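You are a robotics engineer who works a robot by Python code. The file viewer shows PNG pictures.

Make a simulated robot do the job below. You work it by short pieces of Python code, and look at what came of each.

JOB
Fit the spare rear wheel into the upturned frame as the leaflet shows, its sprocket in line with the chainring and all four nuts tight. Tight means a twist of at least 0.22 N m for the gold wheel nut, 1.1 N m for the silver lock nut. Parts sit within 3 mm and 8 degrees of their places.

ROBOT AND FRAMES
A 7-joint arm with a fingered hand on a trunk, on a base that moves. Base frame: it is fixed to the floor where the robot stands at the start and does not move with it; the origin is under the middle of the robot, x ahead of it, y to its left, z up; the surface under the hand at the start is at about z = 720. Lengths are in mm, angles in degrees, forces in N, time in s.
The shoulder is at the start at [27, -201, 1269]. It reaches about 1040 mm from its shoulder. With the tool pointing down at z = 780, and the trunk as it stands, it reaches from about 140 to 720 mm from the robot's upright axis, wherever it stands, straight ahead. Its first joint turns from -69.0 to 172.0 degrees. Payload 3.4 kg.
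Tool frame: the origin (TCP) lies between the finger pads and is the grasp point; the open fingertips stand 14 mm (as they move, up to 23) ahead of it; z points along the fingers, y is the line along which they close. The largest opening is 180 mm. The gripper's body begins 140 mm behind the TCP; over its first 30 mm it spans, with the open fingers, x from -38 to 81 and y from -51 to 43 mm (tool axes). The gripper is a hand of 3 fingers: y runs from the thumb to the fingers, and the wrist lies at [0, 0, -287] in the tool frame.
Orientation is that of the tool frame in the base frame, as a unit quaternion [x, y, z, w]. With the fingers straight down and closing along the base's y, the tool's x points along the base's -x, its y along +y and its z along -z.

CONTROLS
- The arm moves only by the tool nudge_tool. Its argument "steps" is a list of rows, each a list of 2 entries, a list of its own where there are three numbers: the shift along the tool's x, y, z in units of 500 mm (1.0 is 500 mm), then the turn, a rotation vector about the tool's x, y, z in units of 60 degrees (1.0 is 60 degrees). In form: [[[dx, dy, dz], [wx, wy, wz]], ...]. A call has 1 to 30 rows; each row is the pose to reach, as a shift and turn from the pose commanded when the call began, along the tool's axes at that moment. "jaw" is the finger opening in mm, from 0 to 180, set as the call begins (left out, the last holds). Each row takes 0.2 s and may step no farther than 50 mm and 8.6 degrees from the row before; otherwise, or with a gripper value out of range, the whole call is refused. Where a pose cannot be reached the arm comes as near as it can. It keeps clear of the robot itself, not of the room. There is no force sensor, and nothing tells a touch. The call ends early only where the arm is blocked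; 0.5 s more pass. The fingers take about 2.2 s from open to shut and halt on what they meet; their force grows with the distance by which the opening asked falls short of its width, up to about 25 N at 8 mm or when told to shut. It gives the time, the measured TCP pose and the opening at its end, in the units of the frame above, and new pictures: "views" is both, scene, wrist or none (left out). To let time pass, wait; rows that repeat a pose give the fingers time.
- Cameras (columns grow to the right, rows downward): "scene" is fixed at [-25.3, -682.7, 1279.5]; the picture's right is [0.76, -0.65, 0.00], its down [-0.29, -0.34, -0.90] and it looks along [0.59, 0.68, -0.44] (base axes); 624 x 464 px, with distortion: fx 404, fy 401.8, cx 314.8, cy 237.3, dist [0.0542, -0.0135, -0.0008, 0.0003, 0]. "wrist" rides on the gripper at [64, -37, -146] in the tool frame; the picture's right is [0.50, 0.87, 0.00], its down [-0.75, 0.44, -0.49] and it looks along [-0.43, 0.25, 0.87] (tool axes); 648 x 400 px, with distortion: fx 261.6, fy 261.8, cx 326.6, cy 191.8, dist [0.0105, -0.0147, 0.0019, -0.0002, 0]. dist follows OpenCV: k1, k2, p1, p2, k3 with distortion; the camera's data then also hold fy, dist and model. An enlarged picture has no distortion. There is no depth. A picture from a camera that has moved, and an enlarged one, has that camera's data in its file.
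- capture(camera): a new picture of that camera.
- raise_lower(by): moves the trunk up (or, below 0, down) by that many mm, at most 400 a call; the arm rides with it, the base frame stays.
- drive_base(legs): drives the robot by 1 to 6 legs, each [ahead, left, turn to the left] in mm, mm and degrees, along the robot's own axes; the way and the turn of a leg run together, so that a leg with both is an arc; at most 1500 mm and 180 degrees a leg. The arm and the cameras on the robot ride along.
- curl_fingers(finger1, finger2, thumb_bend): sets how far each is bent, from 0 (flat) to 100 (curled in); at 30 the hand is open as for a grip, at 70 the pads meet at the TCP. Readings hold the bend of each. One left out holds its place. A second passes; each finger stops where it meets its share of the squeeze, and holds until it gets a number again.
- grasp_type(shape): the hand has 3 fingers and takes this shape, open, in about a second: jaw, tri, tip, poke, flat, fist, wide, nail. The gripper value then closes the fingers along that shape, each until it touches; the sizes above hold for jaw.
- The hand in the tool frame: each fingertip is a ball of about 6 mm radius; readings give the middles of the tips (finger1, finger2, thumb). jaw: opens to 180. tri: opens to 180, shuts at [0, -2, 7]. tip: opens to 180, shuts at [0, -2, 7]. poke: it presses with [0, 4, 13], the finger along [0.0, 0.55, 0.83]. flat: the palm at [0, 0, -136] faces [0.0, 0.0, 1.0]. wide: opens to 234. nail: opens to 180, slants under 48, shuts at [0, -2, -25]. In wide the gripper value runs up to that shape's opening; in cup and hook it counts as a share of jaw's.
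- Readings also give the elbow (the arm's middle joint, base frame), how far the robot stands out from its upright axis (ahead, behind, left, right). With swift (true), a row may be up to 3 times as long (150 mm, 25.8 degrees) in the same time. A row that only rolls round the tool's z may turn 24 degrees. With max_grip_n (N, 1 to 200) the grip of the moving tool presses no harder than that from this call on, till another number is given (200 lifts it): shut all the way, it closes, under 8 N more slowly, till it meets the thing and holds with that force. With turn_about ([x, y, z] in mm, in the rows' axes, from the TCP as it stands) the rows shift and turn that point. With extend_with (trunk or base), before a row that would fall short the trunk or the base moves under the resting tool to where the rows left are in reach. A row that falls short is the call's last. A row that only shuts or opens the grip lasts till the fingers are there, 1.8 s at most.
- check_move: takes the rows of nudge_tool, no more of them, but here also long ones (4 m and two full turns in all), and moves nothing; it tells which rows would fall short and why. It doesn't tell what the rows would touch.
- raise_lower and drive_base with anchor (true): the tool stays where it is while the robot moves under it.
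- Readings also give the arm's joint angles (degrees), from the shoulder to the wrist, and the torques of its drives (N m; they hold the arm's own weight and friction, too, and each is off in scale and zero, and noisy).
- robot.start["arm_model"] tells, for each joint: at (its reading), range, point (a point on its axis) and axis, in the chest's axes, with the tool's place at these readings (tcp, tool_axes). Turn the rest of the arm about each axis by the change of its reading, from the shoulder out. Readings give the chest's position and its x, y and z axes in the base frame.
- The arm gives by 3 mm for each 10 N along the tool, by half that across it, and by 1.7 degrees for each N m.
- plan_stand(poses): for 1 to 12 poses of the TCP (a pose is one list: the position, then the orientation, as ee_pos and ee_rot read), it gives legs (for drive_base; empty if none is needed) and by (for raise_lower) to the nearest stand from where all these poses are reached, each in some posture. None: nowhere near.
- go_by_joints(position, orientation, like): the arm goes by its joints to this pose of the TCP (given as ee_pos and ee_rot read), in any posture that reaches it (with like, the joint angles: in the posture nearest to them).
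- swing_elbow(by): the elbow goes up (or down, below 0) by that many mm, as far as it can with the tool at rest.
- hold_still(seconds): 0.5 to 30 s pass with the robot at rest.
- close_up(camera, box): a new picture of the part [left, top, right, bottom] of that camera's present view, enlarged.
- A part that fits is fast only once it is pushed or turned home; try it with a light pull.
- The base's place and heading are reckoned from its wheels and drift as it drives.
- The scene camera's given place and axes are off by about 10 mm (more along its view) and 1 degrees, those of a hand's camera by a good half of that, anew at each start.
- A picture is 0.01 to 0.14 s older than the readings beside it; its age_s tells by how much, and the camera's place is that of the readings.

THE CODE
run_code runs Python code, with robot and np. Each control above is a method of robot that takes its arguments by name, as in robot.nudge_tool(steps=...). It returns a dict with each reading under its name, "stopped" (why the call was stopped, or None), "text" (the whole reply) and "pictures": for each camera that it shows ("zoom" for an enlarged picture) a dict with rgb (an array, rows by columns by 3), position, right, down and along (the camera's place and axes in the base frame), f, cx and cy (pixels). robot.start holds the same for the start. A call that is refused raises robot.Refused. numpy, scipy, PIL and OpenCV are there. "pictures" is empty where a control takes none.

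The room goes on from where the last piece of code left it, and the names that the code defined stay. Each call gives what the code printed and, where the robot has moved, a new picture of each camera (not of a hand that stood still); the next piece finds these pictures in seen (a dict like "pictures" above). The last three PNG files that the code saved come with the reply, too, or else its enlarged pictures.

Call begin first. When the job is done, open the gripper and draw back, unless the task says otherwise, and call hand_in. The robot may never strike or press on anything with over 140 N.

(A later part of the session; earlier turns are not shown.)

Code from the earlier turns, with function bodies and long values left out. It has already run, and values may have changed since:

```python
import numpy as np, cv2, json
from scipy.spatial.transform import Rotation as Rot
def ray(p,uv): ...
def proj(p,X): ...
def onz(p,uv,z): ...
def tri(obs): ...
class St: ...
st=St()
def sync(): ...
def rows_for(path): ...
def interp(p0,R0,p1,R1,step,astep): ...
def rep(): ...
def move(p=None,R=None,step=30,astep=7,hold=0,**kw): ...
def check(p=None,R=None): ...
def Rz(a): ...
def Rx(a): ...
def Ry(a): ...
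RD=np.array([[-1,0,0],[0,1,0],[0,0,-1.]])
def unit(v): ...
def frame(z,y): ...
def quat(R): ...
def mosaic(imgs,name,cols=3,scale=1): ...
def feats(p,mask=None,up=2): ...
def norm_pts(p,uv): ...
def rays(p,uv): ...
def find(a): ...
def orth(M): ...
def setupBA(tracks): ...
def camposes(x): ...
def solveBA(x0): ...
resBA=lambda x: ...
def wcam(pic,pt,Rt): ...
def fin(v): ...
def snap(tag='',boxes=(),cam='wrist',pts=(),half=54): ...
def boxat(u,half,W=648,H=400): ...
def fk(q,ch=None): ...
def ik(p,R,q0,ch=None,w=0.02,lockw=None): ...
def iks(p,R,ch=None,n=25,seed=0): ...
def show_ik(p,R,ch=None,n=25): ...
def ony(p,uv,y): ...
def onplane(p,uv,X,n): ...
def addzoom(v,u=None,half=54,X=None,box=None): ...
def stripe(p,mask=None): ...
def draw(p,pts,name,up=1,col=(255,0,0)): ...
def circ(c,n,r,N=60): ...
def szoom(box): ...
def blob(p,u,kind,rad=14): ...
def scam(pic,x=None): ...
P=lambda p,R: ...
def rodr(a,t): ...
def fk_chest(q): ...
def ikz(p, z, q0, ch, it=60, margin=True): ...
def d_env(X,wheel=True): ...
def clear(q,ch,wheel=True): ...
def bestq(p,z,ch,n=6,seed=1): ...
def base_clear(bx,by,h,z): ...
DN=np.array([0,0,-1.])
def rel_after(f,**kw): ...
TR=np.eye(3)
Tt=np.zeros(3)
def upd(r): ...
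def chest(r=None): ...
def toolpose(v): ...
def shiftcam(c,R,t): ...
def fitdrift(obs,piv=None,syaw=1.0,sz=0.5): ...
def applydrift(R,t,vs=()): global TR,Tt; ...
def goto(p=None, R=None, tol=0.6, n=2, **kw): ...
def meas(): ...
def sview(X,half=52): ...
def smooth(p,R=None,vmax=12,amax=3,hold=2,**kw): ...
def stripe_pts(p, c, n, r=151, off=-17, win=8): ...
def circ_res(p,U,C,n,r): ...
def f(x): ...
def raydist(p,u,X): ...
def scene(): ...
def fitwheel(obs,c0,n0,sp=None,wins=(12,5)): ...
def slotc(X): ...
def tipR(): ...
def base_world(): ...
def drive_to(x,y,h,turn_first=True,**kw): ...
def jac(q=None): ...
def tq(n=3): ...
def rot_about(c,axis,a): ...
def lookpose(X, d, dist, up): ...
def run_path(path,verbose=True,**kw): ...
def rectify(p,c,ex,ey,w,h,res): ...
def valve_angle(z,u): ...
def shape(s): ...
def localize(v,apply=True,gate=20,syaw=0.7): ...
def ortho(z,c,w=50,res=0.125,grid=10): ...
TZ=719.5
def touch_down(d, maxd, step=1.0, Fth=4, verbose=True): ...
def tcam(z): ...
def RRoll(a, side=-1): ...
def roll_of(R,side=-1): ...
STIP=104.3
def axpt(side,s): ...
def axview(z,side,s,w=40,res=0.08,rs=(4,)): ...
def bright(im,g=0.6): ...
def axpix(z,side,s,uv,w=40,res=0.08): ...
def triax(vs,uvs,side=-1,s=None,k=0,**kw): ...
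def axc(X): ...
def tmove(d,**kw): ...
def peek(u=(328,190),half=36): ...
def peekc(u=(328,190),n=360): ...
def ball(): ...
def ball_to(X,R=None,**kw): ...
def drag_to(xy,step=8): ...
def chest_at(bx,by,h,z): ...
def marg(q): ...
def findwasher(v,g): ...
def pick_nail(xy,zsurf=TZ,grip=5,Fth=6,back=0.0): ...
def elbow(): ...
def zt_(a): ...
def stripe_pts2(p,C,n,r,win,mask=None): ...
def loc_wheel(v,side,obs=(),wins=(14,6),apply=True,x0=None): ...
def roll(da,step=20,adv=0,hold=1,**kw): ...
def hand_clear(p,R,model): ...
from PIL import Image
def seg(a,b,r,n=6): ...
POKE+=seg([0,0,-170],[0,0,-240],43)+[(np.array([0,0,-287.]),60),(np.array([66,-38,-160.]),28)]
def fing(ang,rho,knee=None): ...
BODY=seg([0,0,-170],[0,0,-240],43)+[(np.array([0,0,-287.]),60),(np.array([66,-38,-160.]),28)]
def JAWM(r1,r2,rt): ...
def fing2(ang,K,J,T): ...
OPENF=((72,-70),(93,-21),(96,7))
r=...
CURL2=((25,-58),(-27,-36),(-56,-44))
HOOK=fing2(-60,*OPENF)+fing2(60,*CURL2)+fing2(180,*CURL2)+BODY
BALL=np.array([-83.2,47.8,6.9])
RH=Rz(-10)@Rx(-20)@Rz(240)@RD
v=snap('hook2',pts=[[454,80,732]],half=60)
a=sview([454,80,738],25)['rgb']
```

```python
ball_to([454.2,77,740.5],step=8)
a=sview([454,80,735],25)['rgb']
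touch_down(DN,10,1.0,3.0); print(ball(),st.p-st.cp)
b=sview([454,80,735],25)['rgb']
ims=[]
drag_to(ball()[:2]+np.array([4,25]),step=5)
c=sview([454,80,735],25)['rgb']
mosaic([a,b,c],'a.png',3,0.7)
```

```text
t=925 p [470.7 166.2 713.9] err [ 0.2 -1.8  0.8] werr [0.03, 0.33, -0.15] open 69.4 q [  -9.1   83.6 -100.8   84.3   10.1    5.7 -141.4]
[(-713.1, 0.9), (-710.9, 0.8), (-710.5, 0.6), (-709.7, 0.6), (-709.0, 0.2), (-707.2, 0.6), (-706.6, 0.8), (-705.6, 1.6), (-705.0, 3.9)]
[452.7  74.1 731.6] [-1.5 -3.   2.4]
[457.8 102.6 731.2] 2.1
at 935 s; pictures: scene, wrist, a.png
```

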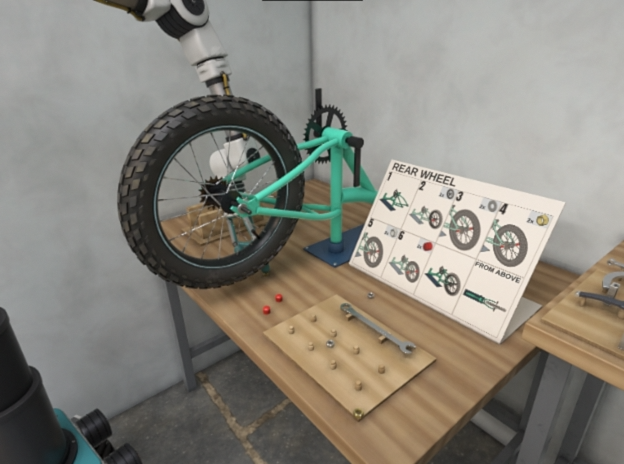

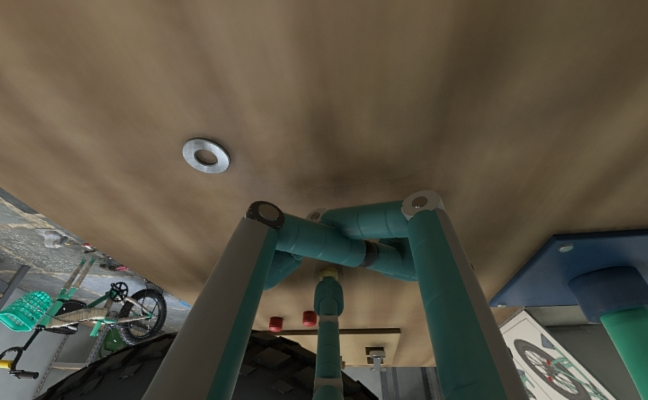

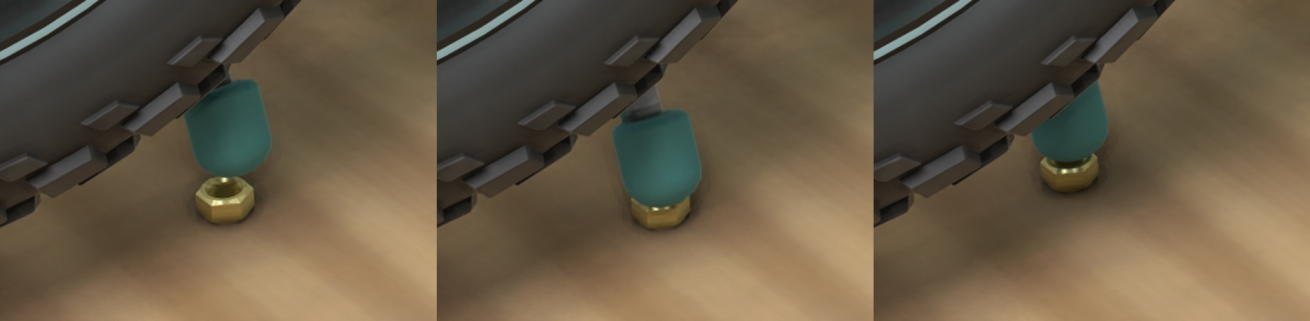

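```python
zb=(st.cp+st.cR@BALL)[2]; print(zb)
def dragR(xy,R,n=10):
    b0=st.cp+st.cR@BALL; b1=np.r_[xy,zb]; w=Rot.from_matrix(st.cR.T@R).as_rotvec()
    path=[]
    for i in range(1,n+1):
        Ri=st.cR@Rot.from_rotvec(w*i/n).as_matrix(); path.append((b0+(b1-b0)*i/n-Ri@BALL,Ri))
    run_path(path+[path[-1]],verbose=False); print(ball(),(st.p-st.cp).round(1),hand_clear(st.p,st.R,HOOK),st.q); ims.append(peekc((328,275),160))
ims=[]
R2=Rz(-20)@Rx(-10)@Rz(240)@RD; R3=Rz(-45)@Rx(-6)@Rz(240)@RD
print(hand_clear(np.array([480,235,731])-R3@BALL,R3,HOOK),check(np.array([480,235,731])-R3@BALL,R3))
dragR([465,140],RH,8)
dragR([470,180],R2,10)
mosaic(ims,'a.png',2,0.8)
```

```text
728.9224911086473
{'tire': 140, 'table': 31, 'axle': 189, 'stays': 116, 'stand': 16} every row is in reach
fingertips at the last pose, as now bent (base frame): [[511.0, 306.0, 790.0], [474.0, 222.0, 734.0], [560.0, 240.0, 775.0]]
[464.7 139.6 732.4] [-0.4 -0.4  3.3] {'tire': 59, 'table': 17, 'axle': 132, 'stays': 100, 'stand': 2} [  20.1   81.6 -125.8   75.5  -12.2   14.5 -115.4]
[468.  179.5 733.3] [-2.  -0.6  3.8] {'tire': 89, 'table': 33, 'axle': 143, 'stays': 103, 'stand': 39} [  -2.1   87.  -100.3   85.7   29.1    6.8 -150.5]
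at 941 s; pictures: scene, wrist, a.png
```

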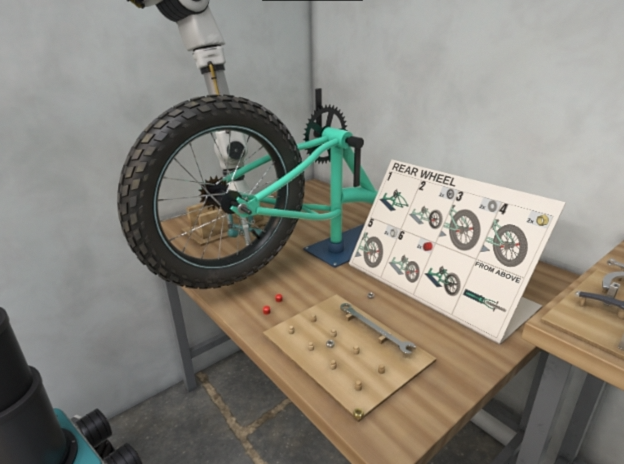

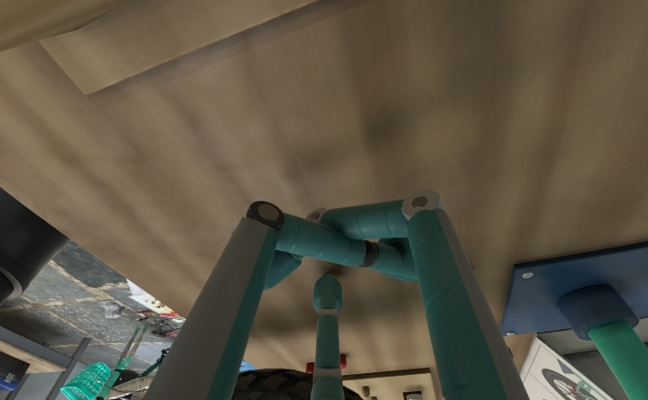

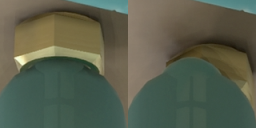

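```python
move(st.cp+[0,0,14],step=7,hold=1)
move(st.cp+[0,-22,0],step=10,hold=1)
v=snap('g1c',pts=[[470,178,724]],half=50)
a=ortho(v['zc'][0],[470,178,728]); 
move(st.cp+[-10,50,4],Rz(-35)@Rx(-4)@Rz(240)@RD,step=10,hold=1); print(hand_clear(st.p,st.R,HOOK))
v2=snap('g1d',pts=[[470,178,724]],half=50)
mosaic([a,ortho(v2['zc'][0],[470,178,728]),v['z'][0]['rgb']],'a.png',3,1)
```

```text
t=943 p [500.7 272.  735.6] err [-2.3  2.1  2.5] werr [-0.01, 0.21, 0.23] open 69.4 q [  -3.4   89.   -98.5   88.7   33.6    5.7 -155.6]
t=945 p [504.  247.9 734.4] err [1.1 0.1 1.3] werr [-0.02, 0.18, -0.13] open 69.4 q [ -27.7   87.9  -74.4   90.2   52.4    4.  -174.9]
STOPPED None ['out of reach, approached as far as the arm can: row 5 (row 5: joint 1, 7 at its end (1 is at the shoulder); short by 8.0 mm and 3.0 degrees)']
t=947 p [496.4 283.6 735.2] err [0. 0. 0.] werr [0.0, 0.0, 0.0] open 69.4 q [ -53.4   86.7  -43.8   90.8   55.3    2.4 -169.6]
{'tire': 100, 'table': 40, 'axle': 141, 'stays': 99, 'stand': 36}
at 947 s; pictures: scene, wrist, a.png
```

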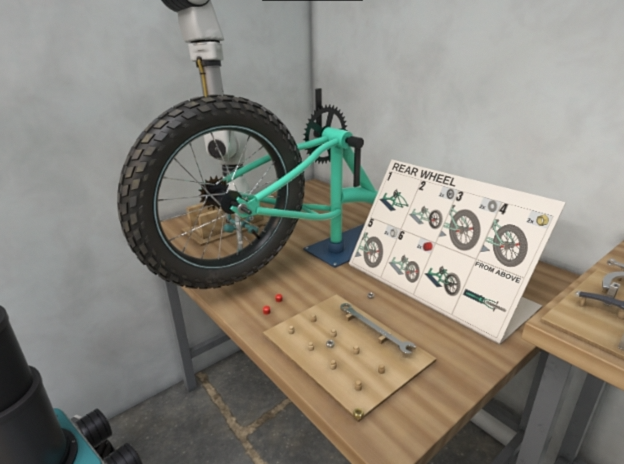

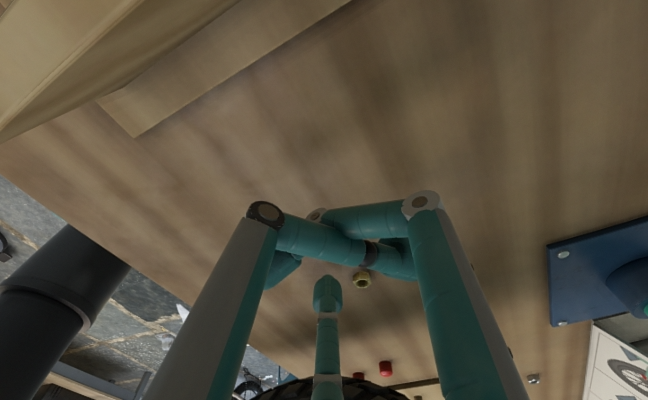

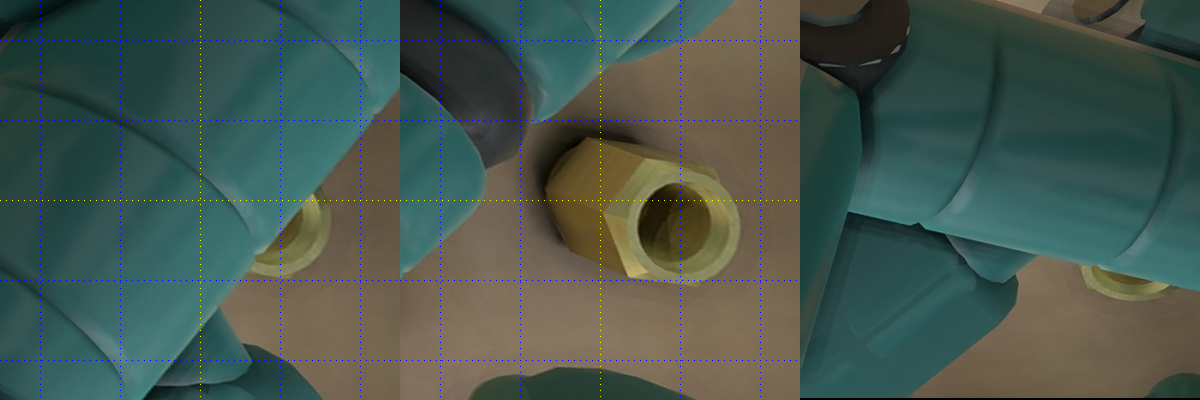

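```python
R4=Rz(0)@Rx(-8)@Rz(240)@RD
for y in (168,200,228): print(hand_clear(np.array([467,y,732])-R4@BALL,R4,HOOK))
move(np.array([467,175,750])-R4@BALL,R4,step=8,astep=4,hold=2); print(clear(st.q,chest()),elbow())
ball_to([466.8,167.5,741],step=8); print(ball())
v=snap('g1e',pts=[[467,168,730]],half=40); Image.fromarray(v['z'][0]['rgb']).save('a.png')
```

```text
{'tire': 79, 'table': 32, 'axle': 98, 'stays': 90, 'stand': 45}
{'tire': 107, 'table': 32, 'axle': 122, 'stays': 122, 'stand': 29}
{'tire': 132, 'table': 32, 'axle': 145, 'stays': 145, 'stand': 2}
STOPPED None ['out of reach, approached as far as the arm can: row 2 (row 2: joint 1 at its end (1 is at the shoulder); short by 4.0 mm and 2.0 degrees)']
t=949 p [493.  280.1 734.6] err [0. 0. 0.] werr [0.0, 0.0, 0.0] open 69.4 q [ -65.7   85.1  -30.5   91.    46.     0.3 -167.2]
(np.float64(57.10133987891828), (4, 'stand')) [ 441.6  296.4 1387.2]
t=952 p [509.4 244.9 737.2] err [-0.2 -0.1  1.7] werr [-0.25, 0.4, -0.01] open 69.5 q [ -68.5   83.5  -31.    88.    46.3    4.5 -168.9]
[468.7 157.9 742.7]
at 952 s; pictures: scene, wrist, a.png
```

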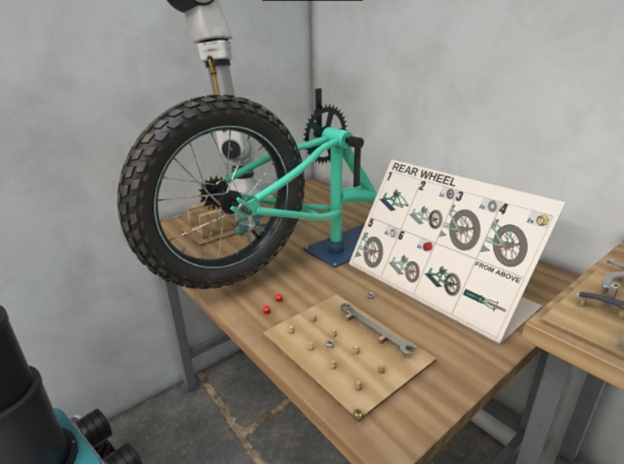

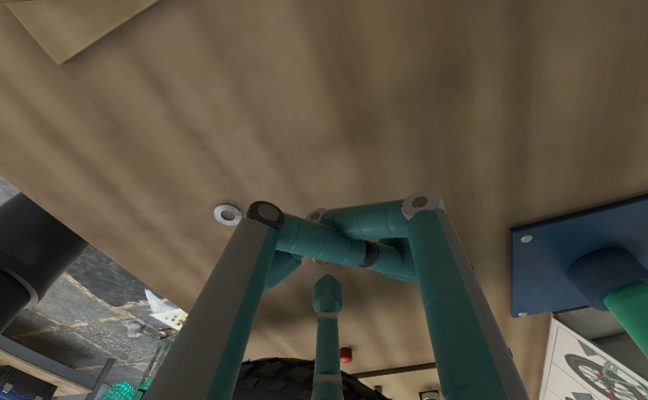

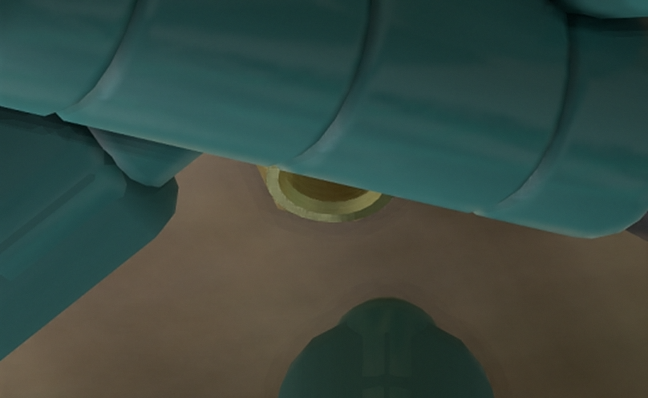

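```python
def jpath(p,R,like,model=None,n=11):
    ch=chest(); q1,e=ik(np.array(p,float),R,np.array(like,float),ch); q0=st.q.copy(); print('target',q1.round(1),round(e,2))
    for t in np.linspace(0,1,n):
        q=q0+(q1-q0)*t; pp,RR,pts,_=fk(q,ch)
        print(round(t,1),pp.round(0),RR[:,2].round(2),pts[3].round(0),np.round(clear(q,ch)[0]),hand_clear(pp,RR,model) if model else '')
    return q1
def gojoints(p,R,like):
    pr=TR.T@(np.array(p,float)-Tt); Rr=TR.T@R
    return rel_after(robot.go_by_joints,position=[float(x) for x in pr],orientation=[float(x) for x in Rot.from_matrix(Rr).as_quat()],like=[float(x) for x in like])
move(st.cp+[0,15,35],step=10,hold=1)
q1=jpath([490,265,780],RH,[22.2,93.6,-117,82.7,-38.8,19.5,-95.7],HOOK)
```

```text
STOPPED None ['out of reach, approached as far as the arm can: row 1 (row 1: joint 1, 7 at its end (1 is at the shoulder); short by 10.0 mm and 0.0 degrees)']
t=953 p [510.1 246.3 735.8] err [0. 0. 0.] werr [0.0, 0.0, 0.0] open 69.5 q [ -66.6   83.5  -32.9   87.6   45.8    4.7 -168.3]
target [  22.5   90.5 -116.6   78.   -40.2   23.8  -93.4] 0.0
0.0 [509. 244. 738.] [-0.1 -0.1 -1. ] [ 448.  284. 1382.] 46.0 {'tire': 64, 'table': 43, 'axle': 130, 'stays': 62, 'stand': 65}
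0.1 [495. 268. 734.] [-0.1 -0.1 -1. ] [ 447.  291. 1378.] 61.0 {'tire': 83, 'table': 38, 'axle': 133, 'stays': 80, 'stand': 54}
0.2 [482. 287. 733.] [-0.1 -0.1 -1. ] [ 447.  298. 1377.] 49.0 {'tire': 98, 'table': 37, 'axle': 138, 'stays': 98, 'stand': 36}
0.3 [471. 302. 734.] [-0.1 -0.1 -1. ] [ 446.  305. 1376.] 42.0 {'tire': 109, 'table': 39, 'axle': 144, 'stays': 113, 'stand': 22}
0.4 [462. 311. 737.] [-0.1 -0.1 -1. ] [ 446.  312. 1378.] 40.0 {'tire': 115, 'table': 43, 'axle': 150, 'stays': 127, 'stand': 14}
0.5 [457. 316. 742.] [-0.2 -0.1 -1. ] [ 445.  317. 1380.] 42.0 {'tire': 117, 'table': 49, 'axle': 153, 'stays': 131, 'stand': 9}
0.6 [455. 314. 748.] [-0.2 -0.2 -1. ] [ 445.  322. 1384.] 46.0 {'tire': 114, 'table': 55, 'axle': 155, 'stays': 127, 'stand': 9}
0.7 [458. 308. 755.] [-0.1 -0.2 -1. ] [ 445.  325. 1388.] 52.0 {'tire': 107, 'table': 63, 'axle': 155, 'stays': 119, 'stand': 15}
0.8 [465. 297. 763.] [-0.1 -0.2 -1. ] [ 446.  326. 1393.] 59.0 {'tire': 97, 'table': 71, 'axle': 149, 'stays': 106, 'stand': 26}
0.9 [475. 283. 771.] [-0.1 -0.3 -0.9] [ 446.  327. 1398.] 67.0 {'tire': 83, 'table': 81, 'axle': 145, 'stays': 90, 'stand': 40}
1.0 [490. 265. 780.] [-0.1 -0.3 -0.9] [ 447.  325. 1402.] 77.0 {'tire': 67, 'table': 91, 'axle': 143, 'stays': 71, 'stand': 56}
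at 953 s; pictures: scene, wrist
```

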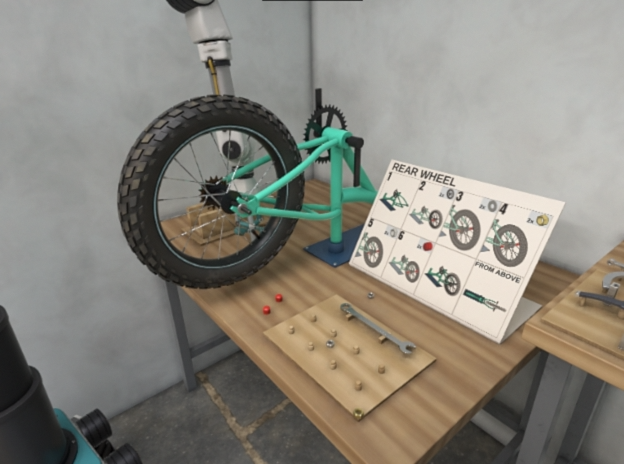

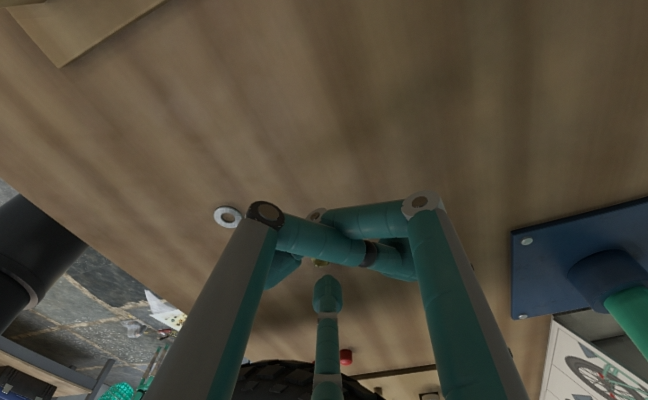

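```python
q0=st.q.copy(); p0=st.p.copy(); R0_=st.R.copy(); w=Rot.from_matrix(R0_.T@RH).as_rotvec()
for t,z in ((0.3,765),(0.65,778),(1,780)):
    p=p0+(np.array([490,265,780])-p0)*t; p[2]=z; R=R0_@Rot.from_rotvec(w*t).as_matrix()
    ql,e=ik(p,R,q0+(q1-q0)*t,chest()); print(ql.round(1),e)
    gojoints(p,R,ql); print(elbow().round(0),hand_clear(st.p,st.R,HOOK))
    if np.abs(st.q-ql).max()>15: break
```

```text
[ -40.6   90.9  -63.5   90.3   36.     7.  -157.3] 0.04594747225479739
None [-142.7, 224.5, 97.7] [-132.4, 222.2, 1434.3] [272.0, 280.0, 270.0, 722.0]
t=956 p [502.8 252.8 765.5] err [0. 0. 0.] werr [0.0, 0.0, 0.0] open 69.5 q [ -59.6   91.6  -44.7   92.    46.1    6.4 -166.5]
[ 439.  334. 1406.] {'tire': 59, 'table': 76, 'axle': 138, 'stays': 67, 'stand': 69}
at 956 s; pictures: scene, wrist
```

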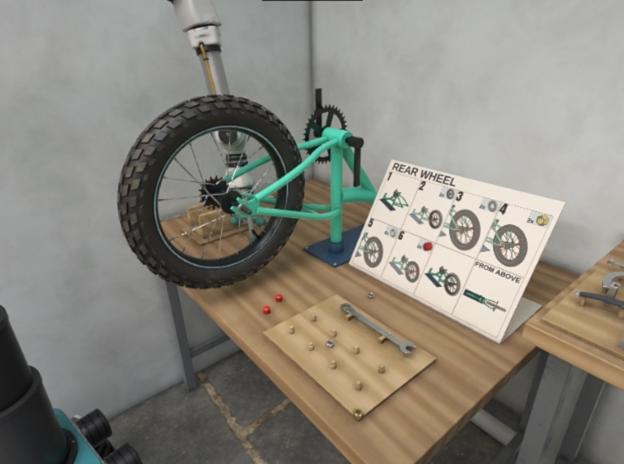

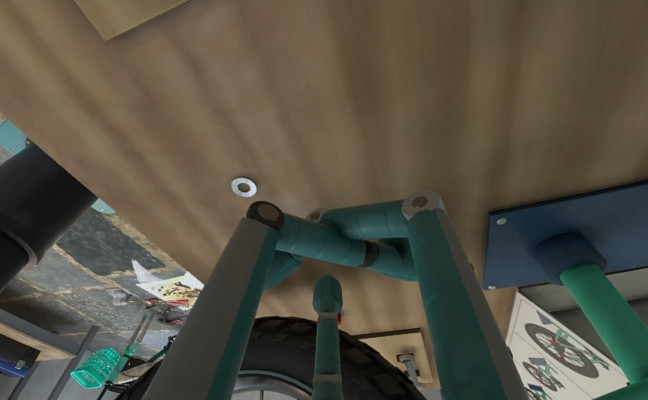

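```python
q1=jpath([490,255,790],RH,[22.2,93.6,-117,82.7,-38.8,19.5,-95.7],HOOK,6)
gojoints([490,255,790],RH,q1); print(elbow().round(0),hand_clear(st.p,st.R,HOOK))
```

```text
target [  22.    91.9 -116.9   79.7  -39.6   23.   -94.5] 0.0
0.0 [502. 249. 768.] [-0.1 -0.2 -1. ] [ 446.  329. 1407.] 62.0 {'tire': 55, 'table': 78, 'axle': 135, 'stays': 62, 'stand': 74}
0.2 [493. 281. 769.] [-0.1 -0.1 -1. ] [ 446.  329. 1409.] 78.0 {'tire': 83, 'table': 78, 'axle': 145, 'stays': 85, 'stand': 47}
0.4 [482. 296. 773.] [-0.1 -0.1 -1. ] [ 446.  328. 1411.] 76.0 {'tire': 96, 'table': 81, 'axle': 149, 'stays': 95, 'stand': 36}
0.6 [474. 295. 778.] [-0.1 -0.2 -1. ] [ 447.  326. 1413.] 78.0 {'tire': 93, 'table': 87, 'axle': 143, 'stays': 93, 'stand': 39}
0.8 [476. 279. 784.] [-0.1 -0.3 -1. ] [ 447.  323. 1413.] 83.0 {'tire': 78, 'table': 93, 'axle': 136, 'stays': 79, 'stand': 51}
1.0 [490. 255. 790.] [-0.1 -0.3 -0.9] [ 447.  321. 1413.] 89.0 {'tire': 56, 'table': 101, 'axle': 135, 'stays': 58, 'stand': 70}
None [-142.7, 224.5, 97.7] [-132.4, 224.0, 1428.9] [272.0, 280.0, 270.0, 754.0]
t=960 p [490.  255.2 789.7] err [0. 0. 0.] werr [0.0, 0.0, 0.0] open 69.5 q [  3.1  93.2 -99.4  81.9 -37.4  21.3 -96.2]
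[ 440.  327. 1420.] {'tire': 56, 'table': 101, 'axle': 135, 'stays': 58, 'stand': 70}
at 960 s; pictures: scene, wrist
```

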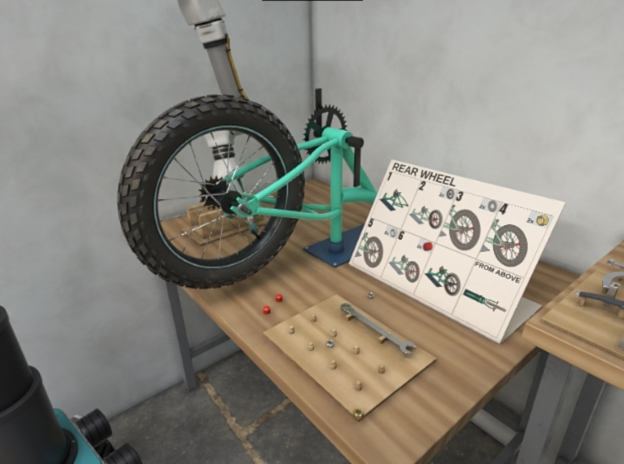

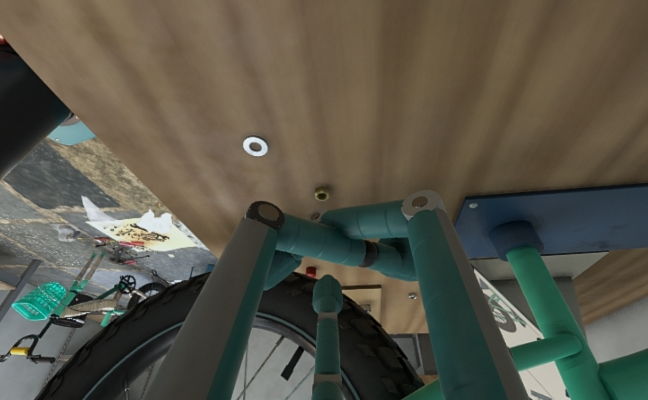

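```python
v=snap('g1f',pts=[[467,168,724]],half=40); a=ortho(v['zc'][0],[467,168,728])
shape('jaw'); shape('poke'); BALL=np.array([-0.3,6,6.9]); print(st.r['fingertips'])
RG=Rz(-5)@Rx(-15)@Rz(180)@RD
print(hand_clear(np.array([467,167,732])-RG@BALL,RG,POKE),hand_clear(np.array([480,245,732])-RG@BALL,RG,POKE))
move([478,235,780],RG,step=15,astep=6,hold=1)
v2=snap('g1g',pts=[[467,168,724]],half=40)
mosaic([a,ortho(v2['zc'][0],[467,168,728])],'a.png',2,1); print(v['c']['position'],v2['c']['position'])
```

```text
[[11.9, 6.7, -40.2], [-11.4, 5.9, -40.6], [0.1, 6.5, 7.4]]
{'tire': 50, 'table': 15, 'axle': 72, 'stays': 25, 'stand': 111} {'tire': 125, 'table': 15, 'axle': 127, 'stays': 96, 'stand': 33}
t=966 p [477.4 234.  780.5] err [-0.6 -1.   0.5] werr [0.15, 0.04, -0.1] open 0.1 q [   1.3   93.7 -105.4   92.4   -6.9    4.3  -70.9]
[510.6 375.5 901.2] [549.8 302.9 912. ]
at 966 s; pictures: scene, wrist, a.png
```

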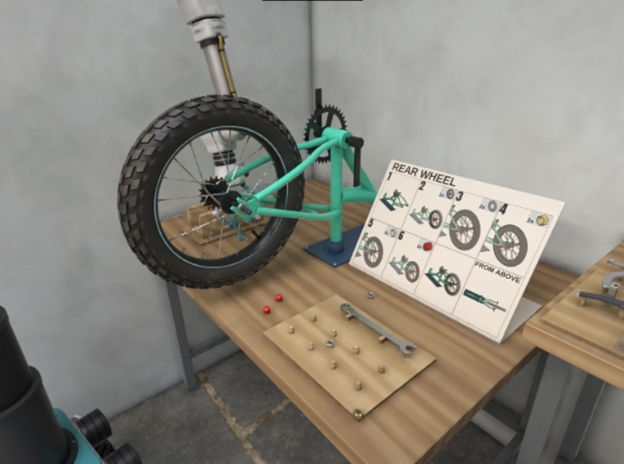

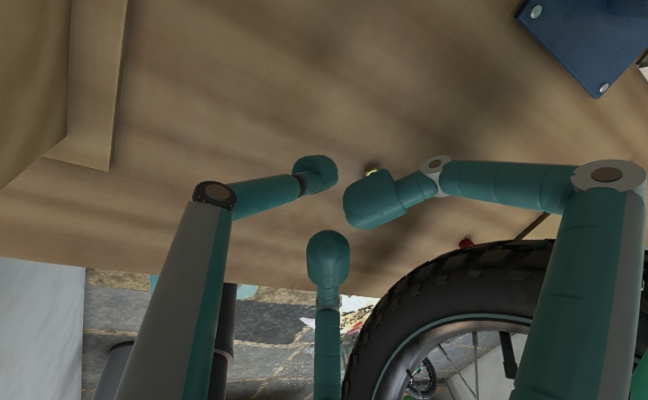

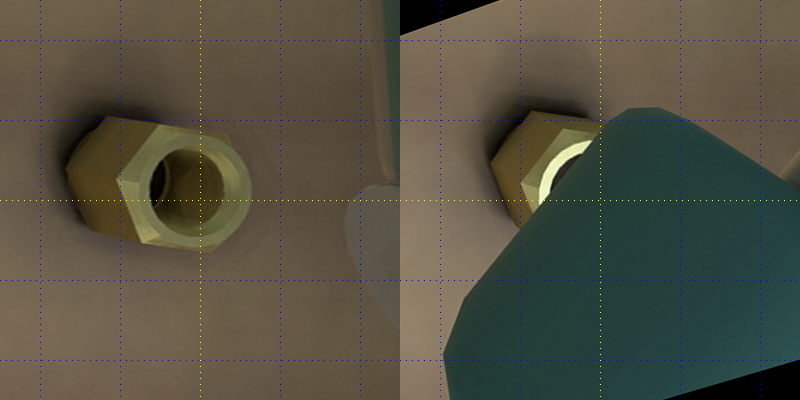

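```python
RG=Rz(-5)@Rx(-26)@Rz(180)@RD
print(hand_clear(np.array([480,235,732])-RG@BALL,RG,POKE))
move(np.array([470,175,750])-RG@BALL,RG,step=15,astep=4,hold=1)
ball_to([468,166,741],step=8)
touch_down(DN,10,1.0,3.0); print(ball(),st.p-st.cp)
ims=[]
drag_to([472,200],step=6); drag_to([478,232],step=6); print(st.q)
move(st.cp+[0,0,30],step=10,hold=1)
v=snap('g1h',pts=[[478,234,724]],half=50)
mosaic(ims+[ortho(v['zc'][0],[478,234,728])],'a.png',3,1)
```

```text
{'tire': 130, 'table': 11, 'axle': 140, 'stays': 102, 'stand': 28}
t=967 p [472.  181.3 753.7] err [ 1.  -2.   0.1] werr [0.18, -0.13, 0.06] open 0.1 q [ -4.3  86.2 -97.   78.1 -45.7  19.5 -31.8]
t=969 p [468.6 174.2 745.5] err [-0.1 -1.  -0.1] werr [0.07, -0.1, 0.18] open 0.1 q [ -5.1  85.  -97.2  77.3 -44.7  18.5 -32.6]
[(-744.2, 0.8), (-742.0, 0.3), (-741.6, -0.0), (-741.3, -0.2), (-740.7, 1.3), (-739.6, 1.6), (-739.4, 2.3), (-738.7, 3.6)]
[468.7 166.4 735.1] [ 1.  -0.5  2.6]
[471.1 198.  735.2] 2.6
[477.2 232.7 736.4] 3.9
[  2.5  83.7 -94.8  71.4 -53.4  29.3 -25.1]
t=981 p [479.1 243.6 767.9] err [0.3 0.8 1.8] werr [-0.05, -0.12, 0.07] open 0.1 q [  2.7  88.2 -94.2  76.6 -55.6  29.1 -23.2]
at 981 s; pictures: scene, wrist, a.png
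```

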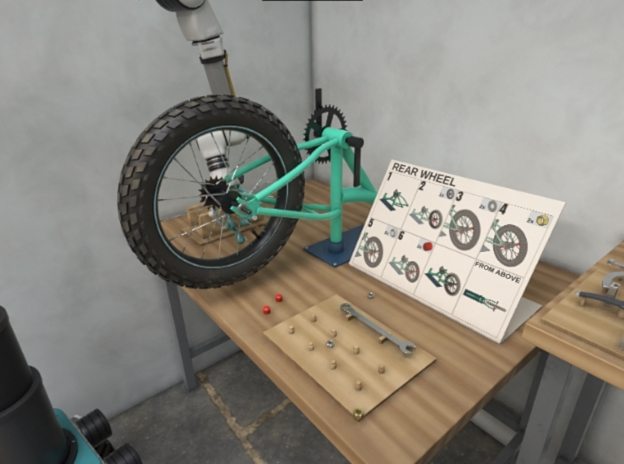

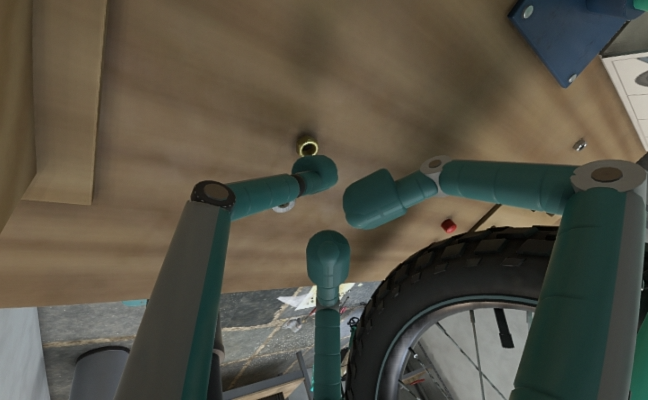

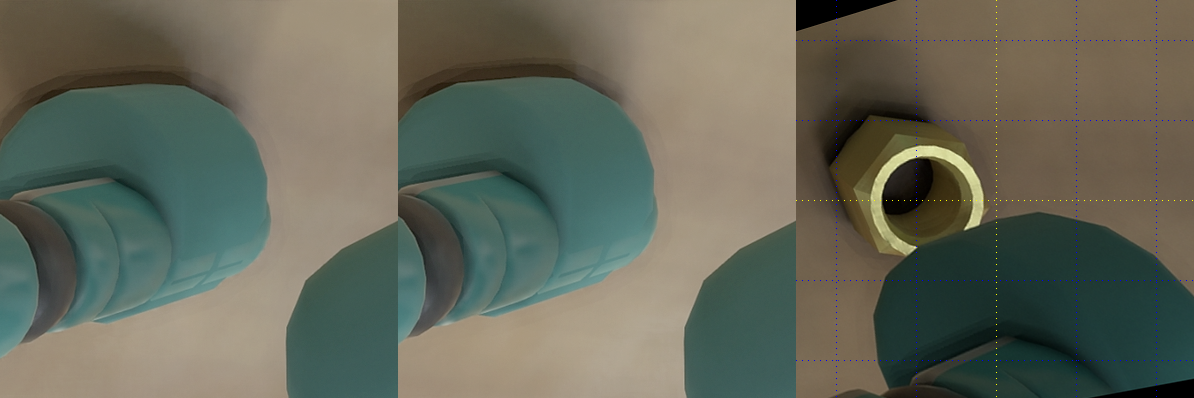

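```python
move([450,250,800],Rz(160)@RD,step=15,astep=4,hold=1); print(elbow())
shape('nail'); move(jaw=40,hold=8,max_grip_n=200)
v=snap('wB',pts=[[420,237,721],[478,243,725]],half=45)
print(findwasher(v,[420,237]))
mosaic([ortho(v['zc'][0],[420,237,721.5]),ortho(v['zc'][1],[478,243,728])],'a.png',2,1); print(st.r['fingertips'])
```

```text
STOPPED None ['out of reach, approached as far as the arm can: row 6 (row 6: joint 3 at its end (1 is at the shoulder); short by 3.0 mm and 3.0 degrees)']
t=983 p [460.1 247.2 788.2] err [0. 0. 0.] werr [0.0, 0.0, 0.0] open 0.1 q [  46.7   99.1 -146.1   99.5    3.8   -1.7  -78.2]
[ 444.5  282.1 1438.2]
t=988 p [460.8 248.3 790.1] err [0.8 1.1 1.9] werr [0.0, 0.0, 0.0] open 40.6 q [  45.8   99.2 -145.2   99.5    3.7   -1.6  -78.1]
(array([420.1, 238.4]), 11.145832824707032)
[[23.8, 13.2, -24.7], [-23.0, 12.7, -24.2], [0.1, -25.9, -25.2]]
at 989 s; pictures: scene, wrist, a.png
```

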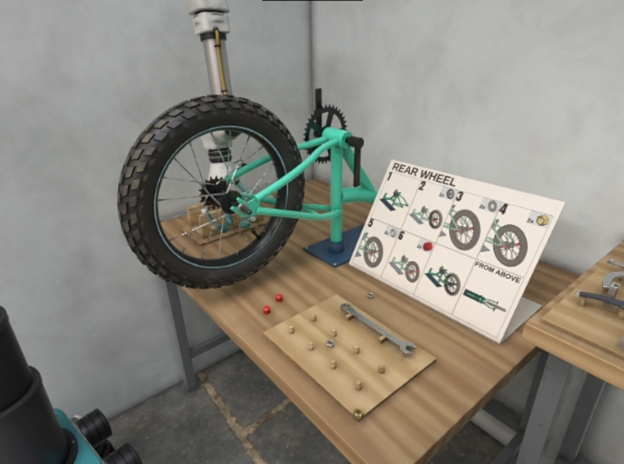

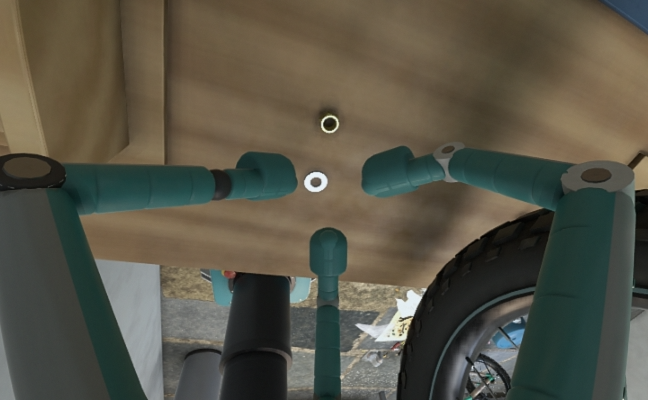

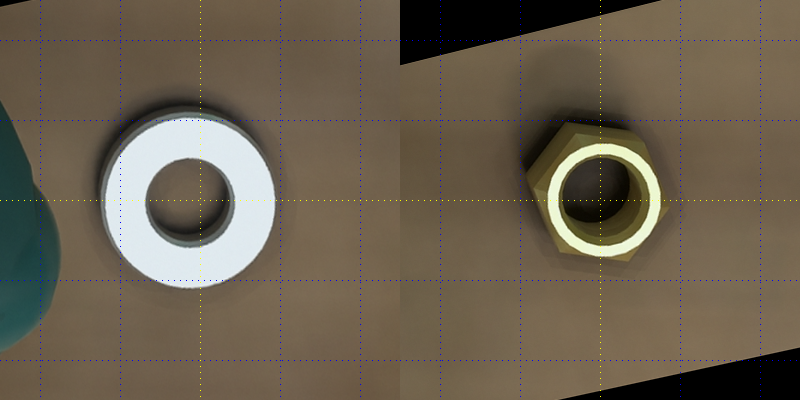

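```python
bx,by,bh=base_world(); print(bx,by,bh)
for (dx,z) in ((0,1417),(0,1270),(-70,1270)):
    ch=chest_at(bx+dx,by,bh,z); print('---',dx,z)
    for nm,p,R in (('pick',[450,240,705],Rz(160)@RD),('axle',axpt(1,80),RRoll(0,1))):
        L=[q for q in iks(p,R,ch,30) if fk(q,ch)[2][3][2]>1200 and q[3]>0 and q[2]<0]
        for q in L[:7]:
            pts=fk(q,ch)[2]; print(nm,np.round(q),'elbow',np.round(pts[3]),np.round(clear(q,ch)[0]))
```

```text
-137.66457763878458 228.53003514797243 98.3874392734942
--- 0 1417
pick [  -7.   83.  -91.   78. -119.  -10.   58.] elbow [ 434.  323. 1340.] 25.0
pick [   5.   84. -101.   94.  149.   12.  150.] elbow [ 433.  334. 1345.] 25.0
pick [   7.   82. -107.   78. -113.  -12.   54.] elbow [ 432.  333. 1337.] 25.0
pick [   7.   82. -107.   78. -113.  -12.   54.] elbow [ 432.  333. 1337.] 25.0
pick [  10.   82. -112.   77. -111.  -13.   53.] elbow [ 431.  336. 1336.] 25.0
pick [  26.   80. -132.   77. -104.  -16.   50.] elbow [ 427.  351. 1331.] 25.0
axle [ -32.   74.  -31.  103.   97. -115. -152.] elbow [ 425.  289. 1299.] 102.0
axle [-26.  73. -37.  80. -93. 115.   5.] elbow [ 422.  295. 1289.] 102.0
axle [ 16.  78. -93.  80. -79. 102.   4.] elbow [ 420.  361. 1312.] 102.0
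axle [ 20.  78. -98.  80. -78. 102.   4.] elbow [ 420.  365. 1313.] 102.0
axle [ 21.  78. -99.  80. -78. 101.   4.] elbow [ 419.  366. 1314.] 102.0
--- 0 1270
pick [-46. 105. -68.  98. -97. -26.  42.] elbow [ 424.  399. 1311.] 25.0
pick [-41. 104. -72.  98. -98. -24.  42.] elbow [ 426.  392. 1314.] 25.0
pick [ -28.  104.  -81.   98. -102.  -21.   44.] elbow [ 429.  375. 1322.] 25.0
pick [ -26.  104.  -82.   98. -103.  -20.   44.] elbow [ 430.  372. 1323.] 25.0
pick [-26. 105. -78. 118. 131.  21. 169.] elbow [ 427.  378. 1332.] 25.0
pick [  60.  120. -147.  101.  -47.    6.  -39.] elbow [ 419.  172. 1343.] 14.0
pick [  63.  122. -146.  100.  -61.   11.  -27.] elbow [ 414.  155. 1338.] 11.0
axle [-66. 122. -36. 106. -54.  75.  -7.] elbow [ 363.  515. 1321.] 4.0
axle [ -47.  112.  -33.  124.  118.  -87. -159.] elbow [ 400.  450. 1336.] 65.0
axle [-32. 104. -48. 104. -71.  96.   4.] elbow [ 424.  397. 1319.] 102.0
axle [ -32.  106.  -42.  125.  115.  -94. -156.] elbow [ 418.  407. 1332.] 102.0
axle [ -5. 100. -69. 104. -76. 103.   6.] elbow [ 435.  357. 1309.] 102.0
axle [  2. 100. -75. 104. -77. 104.   7.] elbow [ 436.  350. 1306.] 102.0
--- -70 1270
pick [ -60.  105.  -57.   86. -110.  -31.   61.] elbow [ 352.  410. 1291.] 25.0
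pick [  29.  108. -121.  107.  117.    2.  172.] elbow [ 365.  283. 1348.] 25.0
pick [  52.  115. -145.  102.   25.    4. -107.] elbow [ 358.  209. 1344.] 20.0
pick [  54.  116. -147.   99.   10.    6.  -93.] elbow [ 357.  201. 1342.] 18.0
pick [  71.  124. -147.   88.  -50.   21.  -43.] elbow [ 341.  137. 1318.] 5.0
pick [  71.  124. -147.   88.  -50.   21.  -43.] elbow [ 341.  137. 1318.] 5.0
pick [  71.  124. -147.   88.  -50.   21.  -43.] elbow [ 341.  137. 1318.] 5.0
axle [-65. 120. -40.  95. -54.  78. -17.] elbow [ 302.  503. 1318.] 16.0
axle [ -47.  112.  -38.  115.  117.  -87. -170.] elbow [ 331.  448. 1336.] 67.0
axle [-32. 105. -52.  94. -72.  96.  -7.] elbow [ 353.  397. 1324.] 102.0
axle [-17. 102. -62.  93. -76. 100.  -6.] elbow [ 360.  372. 1320.] 102.0
axle [-11. 102. -67.  93. -77. 102.  -6.] elbow [ 362.  363. 1317.] 102.0
axle [ -2. 101. -74.  93. -79. 104.  -5.] elbow [ 365.  352. 1315.] 102.0
at 989 s; pictures: none, as the robot has not moved
```

```python
RV=Rz(160)@RD
NAILM=fing2(180,(80,-76),(50,-38),(26,-25))+fing2(60,(80,-76),(50,-38),(26,-25))+fing2(-60,(80,-76),(50,-38),(26,-25))+BODY
q1=jpath([440,248,750],RV,[5,86,-105,84,-105,-12,48],NAILM,6)
```

```text
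target [   5.1   88.7 -104.8   86.  -104.2   -9.8   43.3] 0.0
0.0 [460. 247. 791.] [-0.  -0.1 -1. ] [ 451.  280. 1438.] 56.0 {'tire': 91, 'table': 91, 'axle': 87, 'stays': 48, 'stand': 48}
0.2 [465. 263. 787.] [ 0.  -0.1 -1. ] [ 451.  295. 1432.] 70.0 {'tire': 105, 'table': 85, 'axle': 91, 'stays': 62, 'stand': 37}
0.4 [463. 272. 780.] [ 0.1 -0.1 -1. ] [ 450.  308. 1424.] 73.0 {'tire': 111, 'table': 77, 'axle': 87, 'stays': 71, 'stand': 28}
0.6 [456. 273. 771.] [ 0.1 -0.1 -1. ] [ 448.  317. 1413.] 67.0 {'tire': 108, 'table': 67, 'axle': 77, 'stays': 75, 'stand': 25}
0.8 [447. 266. 760.] [ 0.1 -0.  -1. ] [ 447.  323. 1400.] 53.0 {'tire': 95, 'table': 58, 'axle': 63, 'stays': 70, 'stand': 28}
1.0 [440. 248. 750.] [-0. -0. -1.] [ 446.  324. 1386.] 33.0 {'tire': 75, 'table': 48, 'axle': 52, 'stays': 45, 'stand': 34}
at 989 s; pictures: none, as the robot has not moved
```

```python
gojoints([440,248,750],RV,q1); print(elbow().round(0),st.r['chest position'])
move(jaw=32,hold=3)
goto([420.1,238.4,720],RV,step=10)
v=snap('wB2',pts=[[420,238,721]],half=54); print(findwasher(v,[420,238]), (st.p+st.R@[0,0,-25]).round(1))
Image.fromarray(v['z'][0]['rgb']).save('a.png')
```

```text
None [-142.7, 224.5, 97.7] [-133.1, 224.4, 1419.0] [272.0, 280.0, 270.0, 687.0]
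t=993 p [439.7 247.5 750.6] err [0. 0. 0.] werr [0.0, 0.0, 0.0] open 40.0 q [  43.9   90.4 -143.7   87.8 -103.8   -9.8   42.3]
[ 441.  326. 1392.] [-133.1, 224.4, 1419.0]
t=994 p [441.  248.  750.3] err [ 1.3  0.5 -0.3] werr [0.13, 0.09, -0.0] open 31.8 q [  44.3   91.  -143.2   88.2 -105.8   -9.1   43.7]
t=997 p [419.1 237.9 721.1] err [-0.1 -0.9 -0.1] werr [0.43, -0.19, -0.16] open 31.8 q [  27.7   84.3 -135.    86.3  -83.   -17.6   25.7]
(array([419.1, 237.6]), 11.07447738647461) [419.  237.7 746.1]
at 997 s; pictures: scene, wrist, a.png
```

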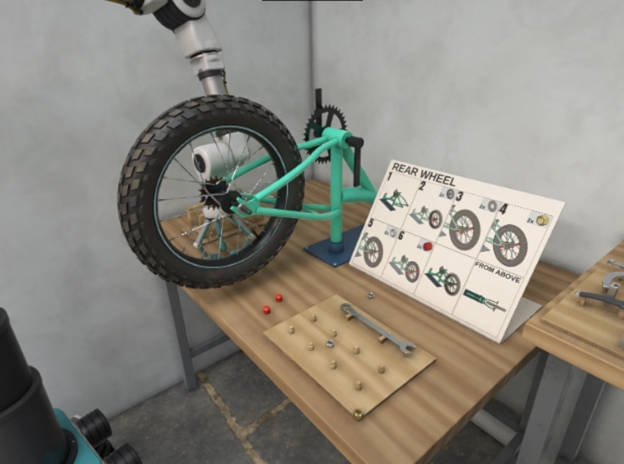

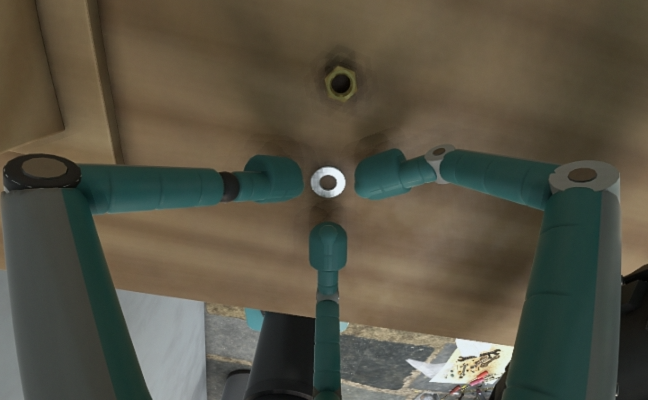

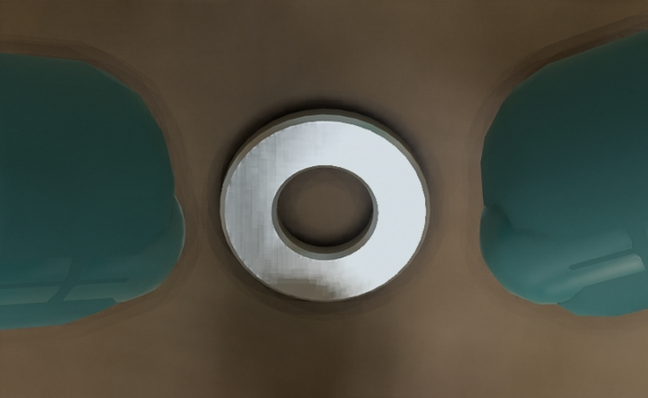

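```python
pp,RR,pts,axs=fk(st.q,chest()); print(pts[5].round(0),axs[5].round(2),pts[6].round(0),axpt(1,STIP).round(0))
z=sview([400,210,990],70); 
for k in (-90,-60,-30,0,30,60,90): pass
X=np.array([pts[5]+axs[5]*k for k in (-90,-60,-30,0,30,60,90)]+[axpt(1,STIP)])
draw(z,X,'a.png',2); print(proj(z,X).round(0)*2)
```

```text
[ 418.  234. 1009.] [-1.  -0.1 -0. ] [418. 234. 954.] [359. 181. 970.]
[[882. 292.]
 [800. 314.]
 [714. 336.]
 [626. 360.]
 [534. 382.]
 [440. 408.]
 [340. 434.]
 [542. 586.]]
at 997 s; pictures: a.png
```

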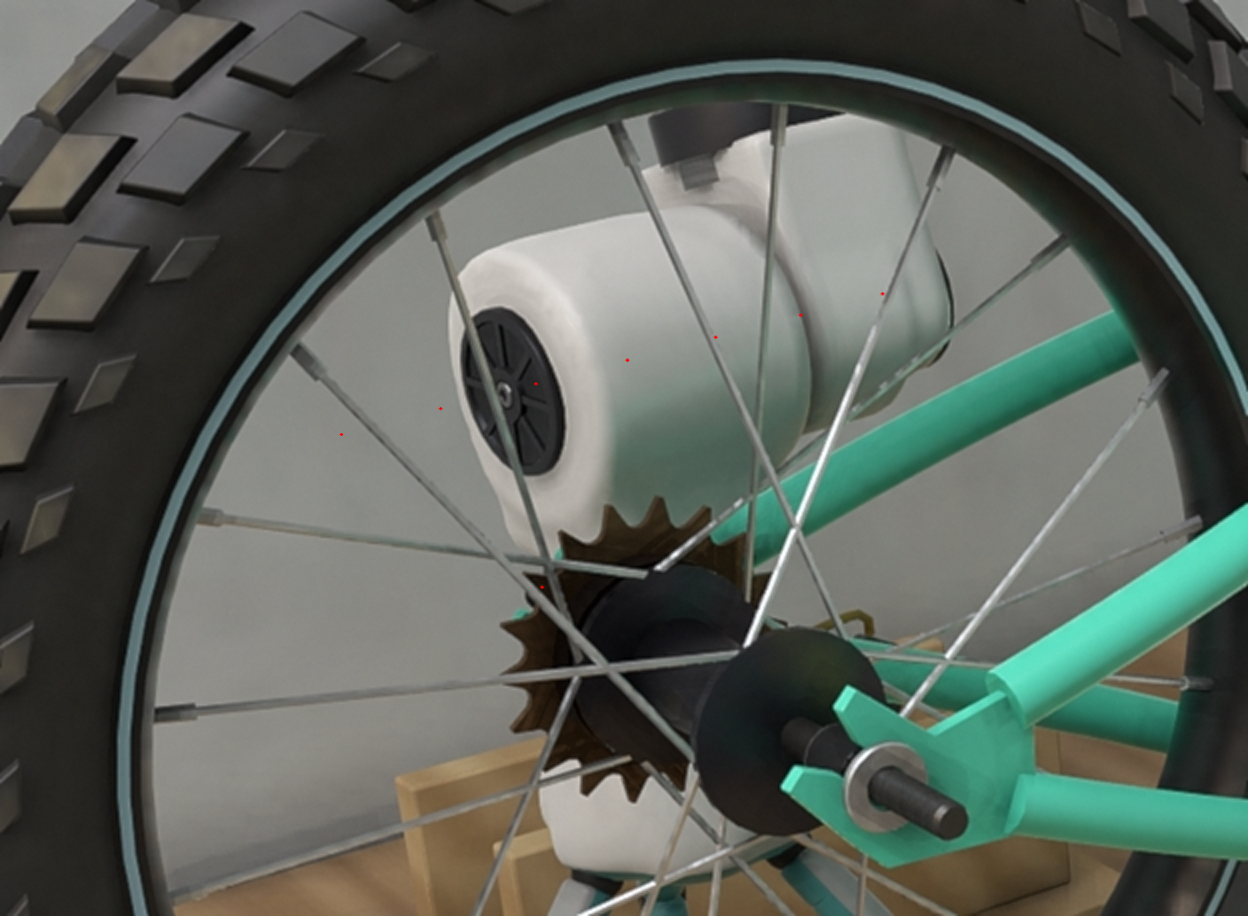

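```python
def wclear():
    pp,RR,pts,axs=fk(st.q,chest()); off=st.p-pp
    M=[(st.R.T@(pts[5]+off+axs[5]*k-st.p),45) for k in np.linspace(-75,10,6)]
    return hand_clear(st.p,st.R,M)
print(wclear())
v=snap('g1i',pts=[[478,243,725]],half=54); Image.fromarray(ortho(v['zc'][0],[478,243,728])).save('b.png')
pick_nail([419.1,237.6],TZ,5,6,0.0); print(wclear())
```

```text
{'tire': 100, 'table': 244, 'axle': 26, 'stays': 39, 'stand': 195}
t=1000 p [418.6 236.7 707.6] err [1.9 0.6 0. ] werr [0.43, -0.19, -0.16] open 31.8 q [  17.7   82.4 -124.9   84.   -83.1  -17.3   26.1]
[(-703.3, 1.3), (-704.5, 0.4), (-704.1, 0.1), (-703.0, 0.7), (-703.0, 4.1), (-703.0, 7.2)]
t=1007 p [417.3 237.2 701.5] err [0.6 1.1 1.4] werr [0.43, -0.19, -0.16] open 17.1 q [  17.3   81.5 -124.7   83.   -83.3  -17.6   26.9]
t=1008 p [418.7 237.1 714.2] err [ 2.   1.  -1.9] werr [0.43, -0.19, -0.16] open 16.8 q [  17.5   83.8 -124.4   85.5  -82.8  -17.1   24.8]
[[12.5, 8.7, -25.3], [-10.5, 6.0, -25.3], [0.0, -13.5, -25.5]]
{'tire': 100, 'table': 237, 'axle': 23, 'stays': 37, 'stand': 189}
at 1008 s; pictures: scene, wrist, b.png, a.png
```

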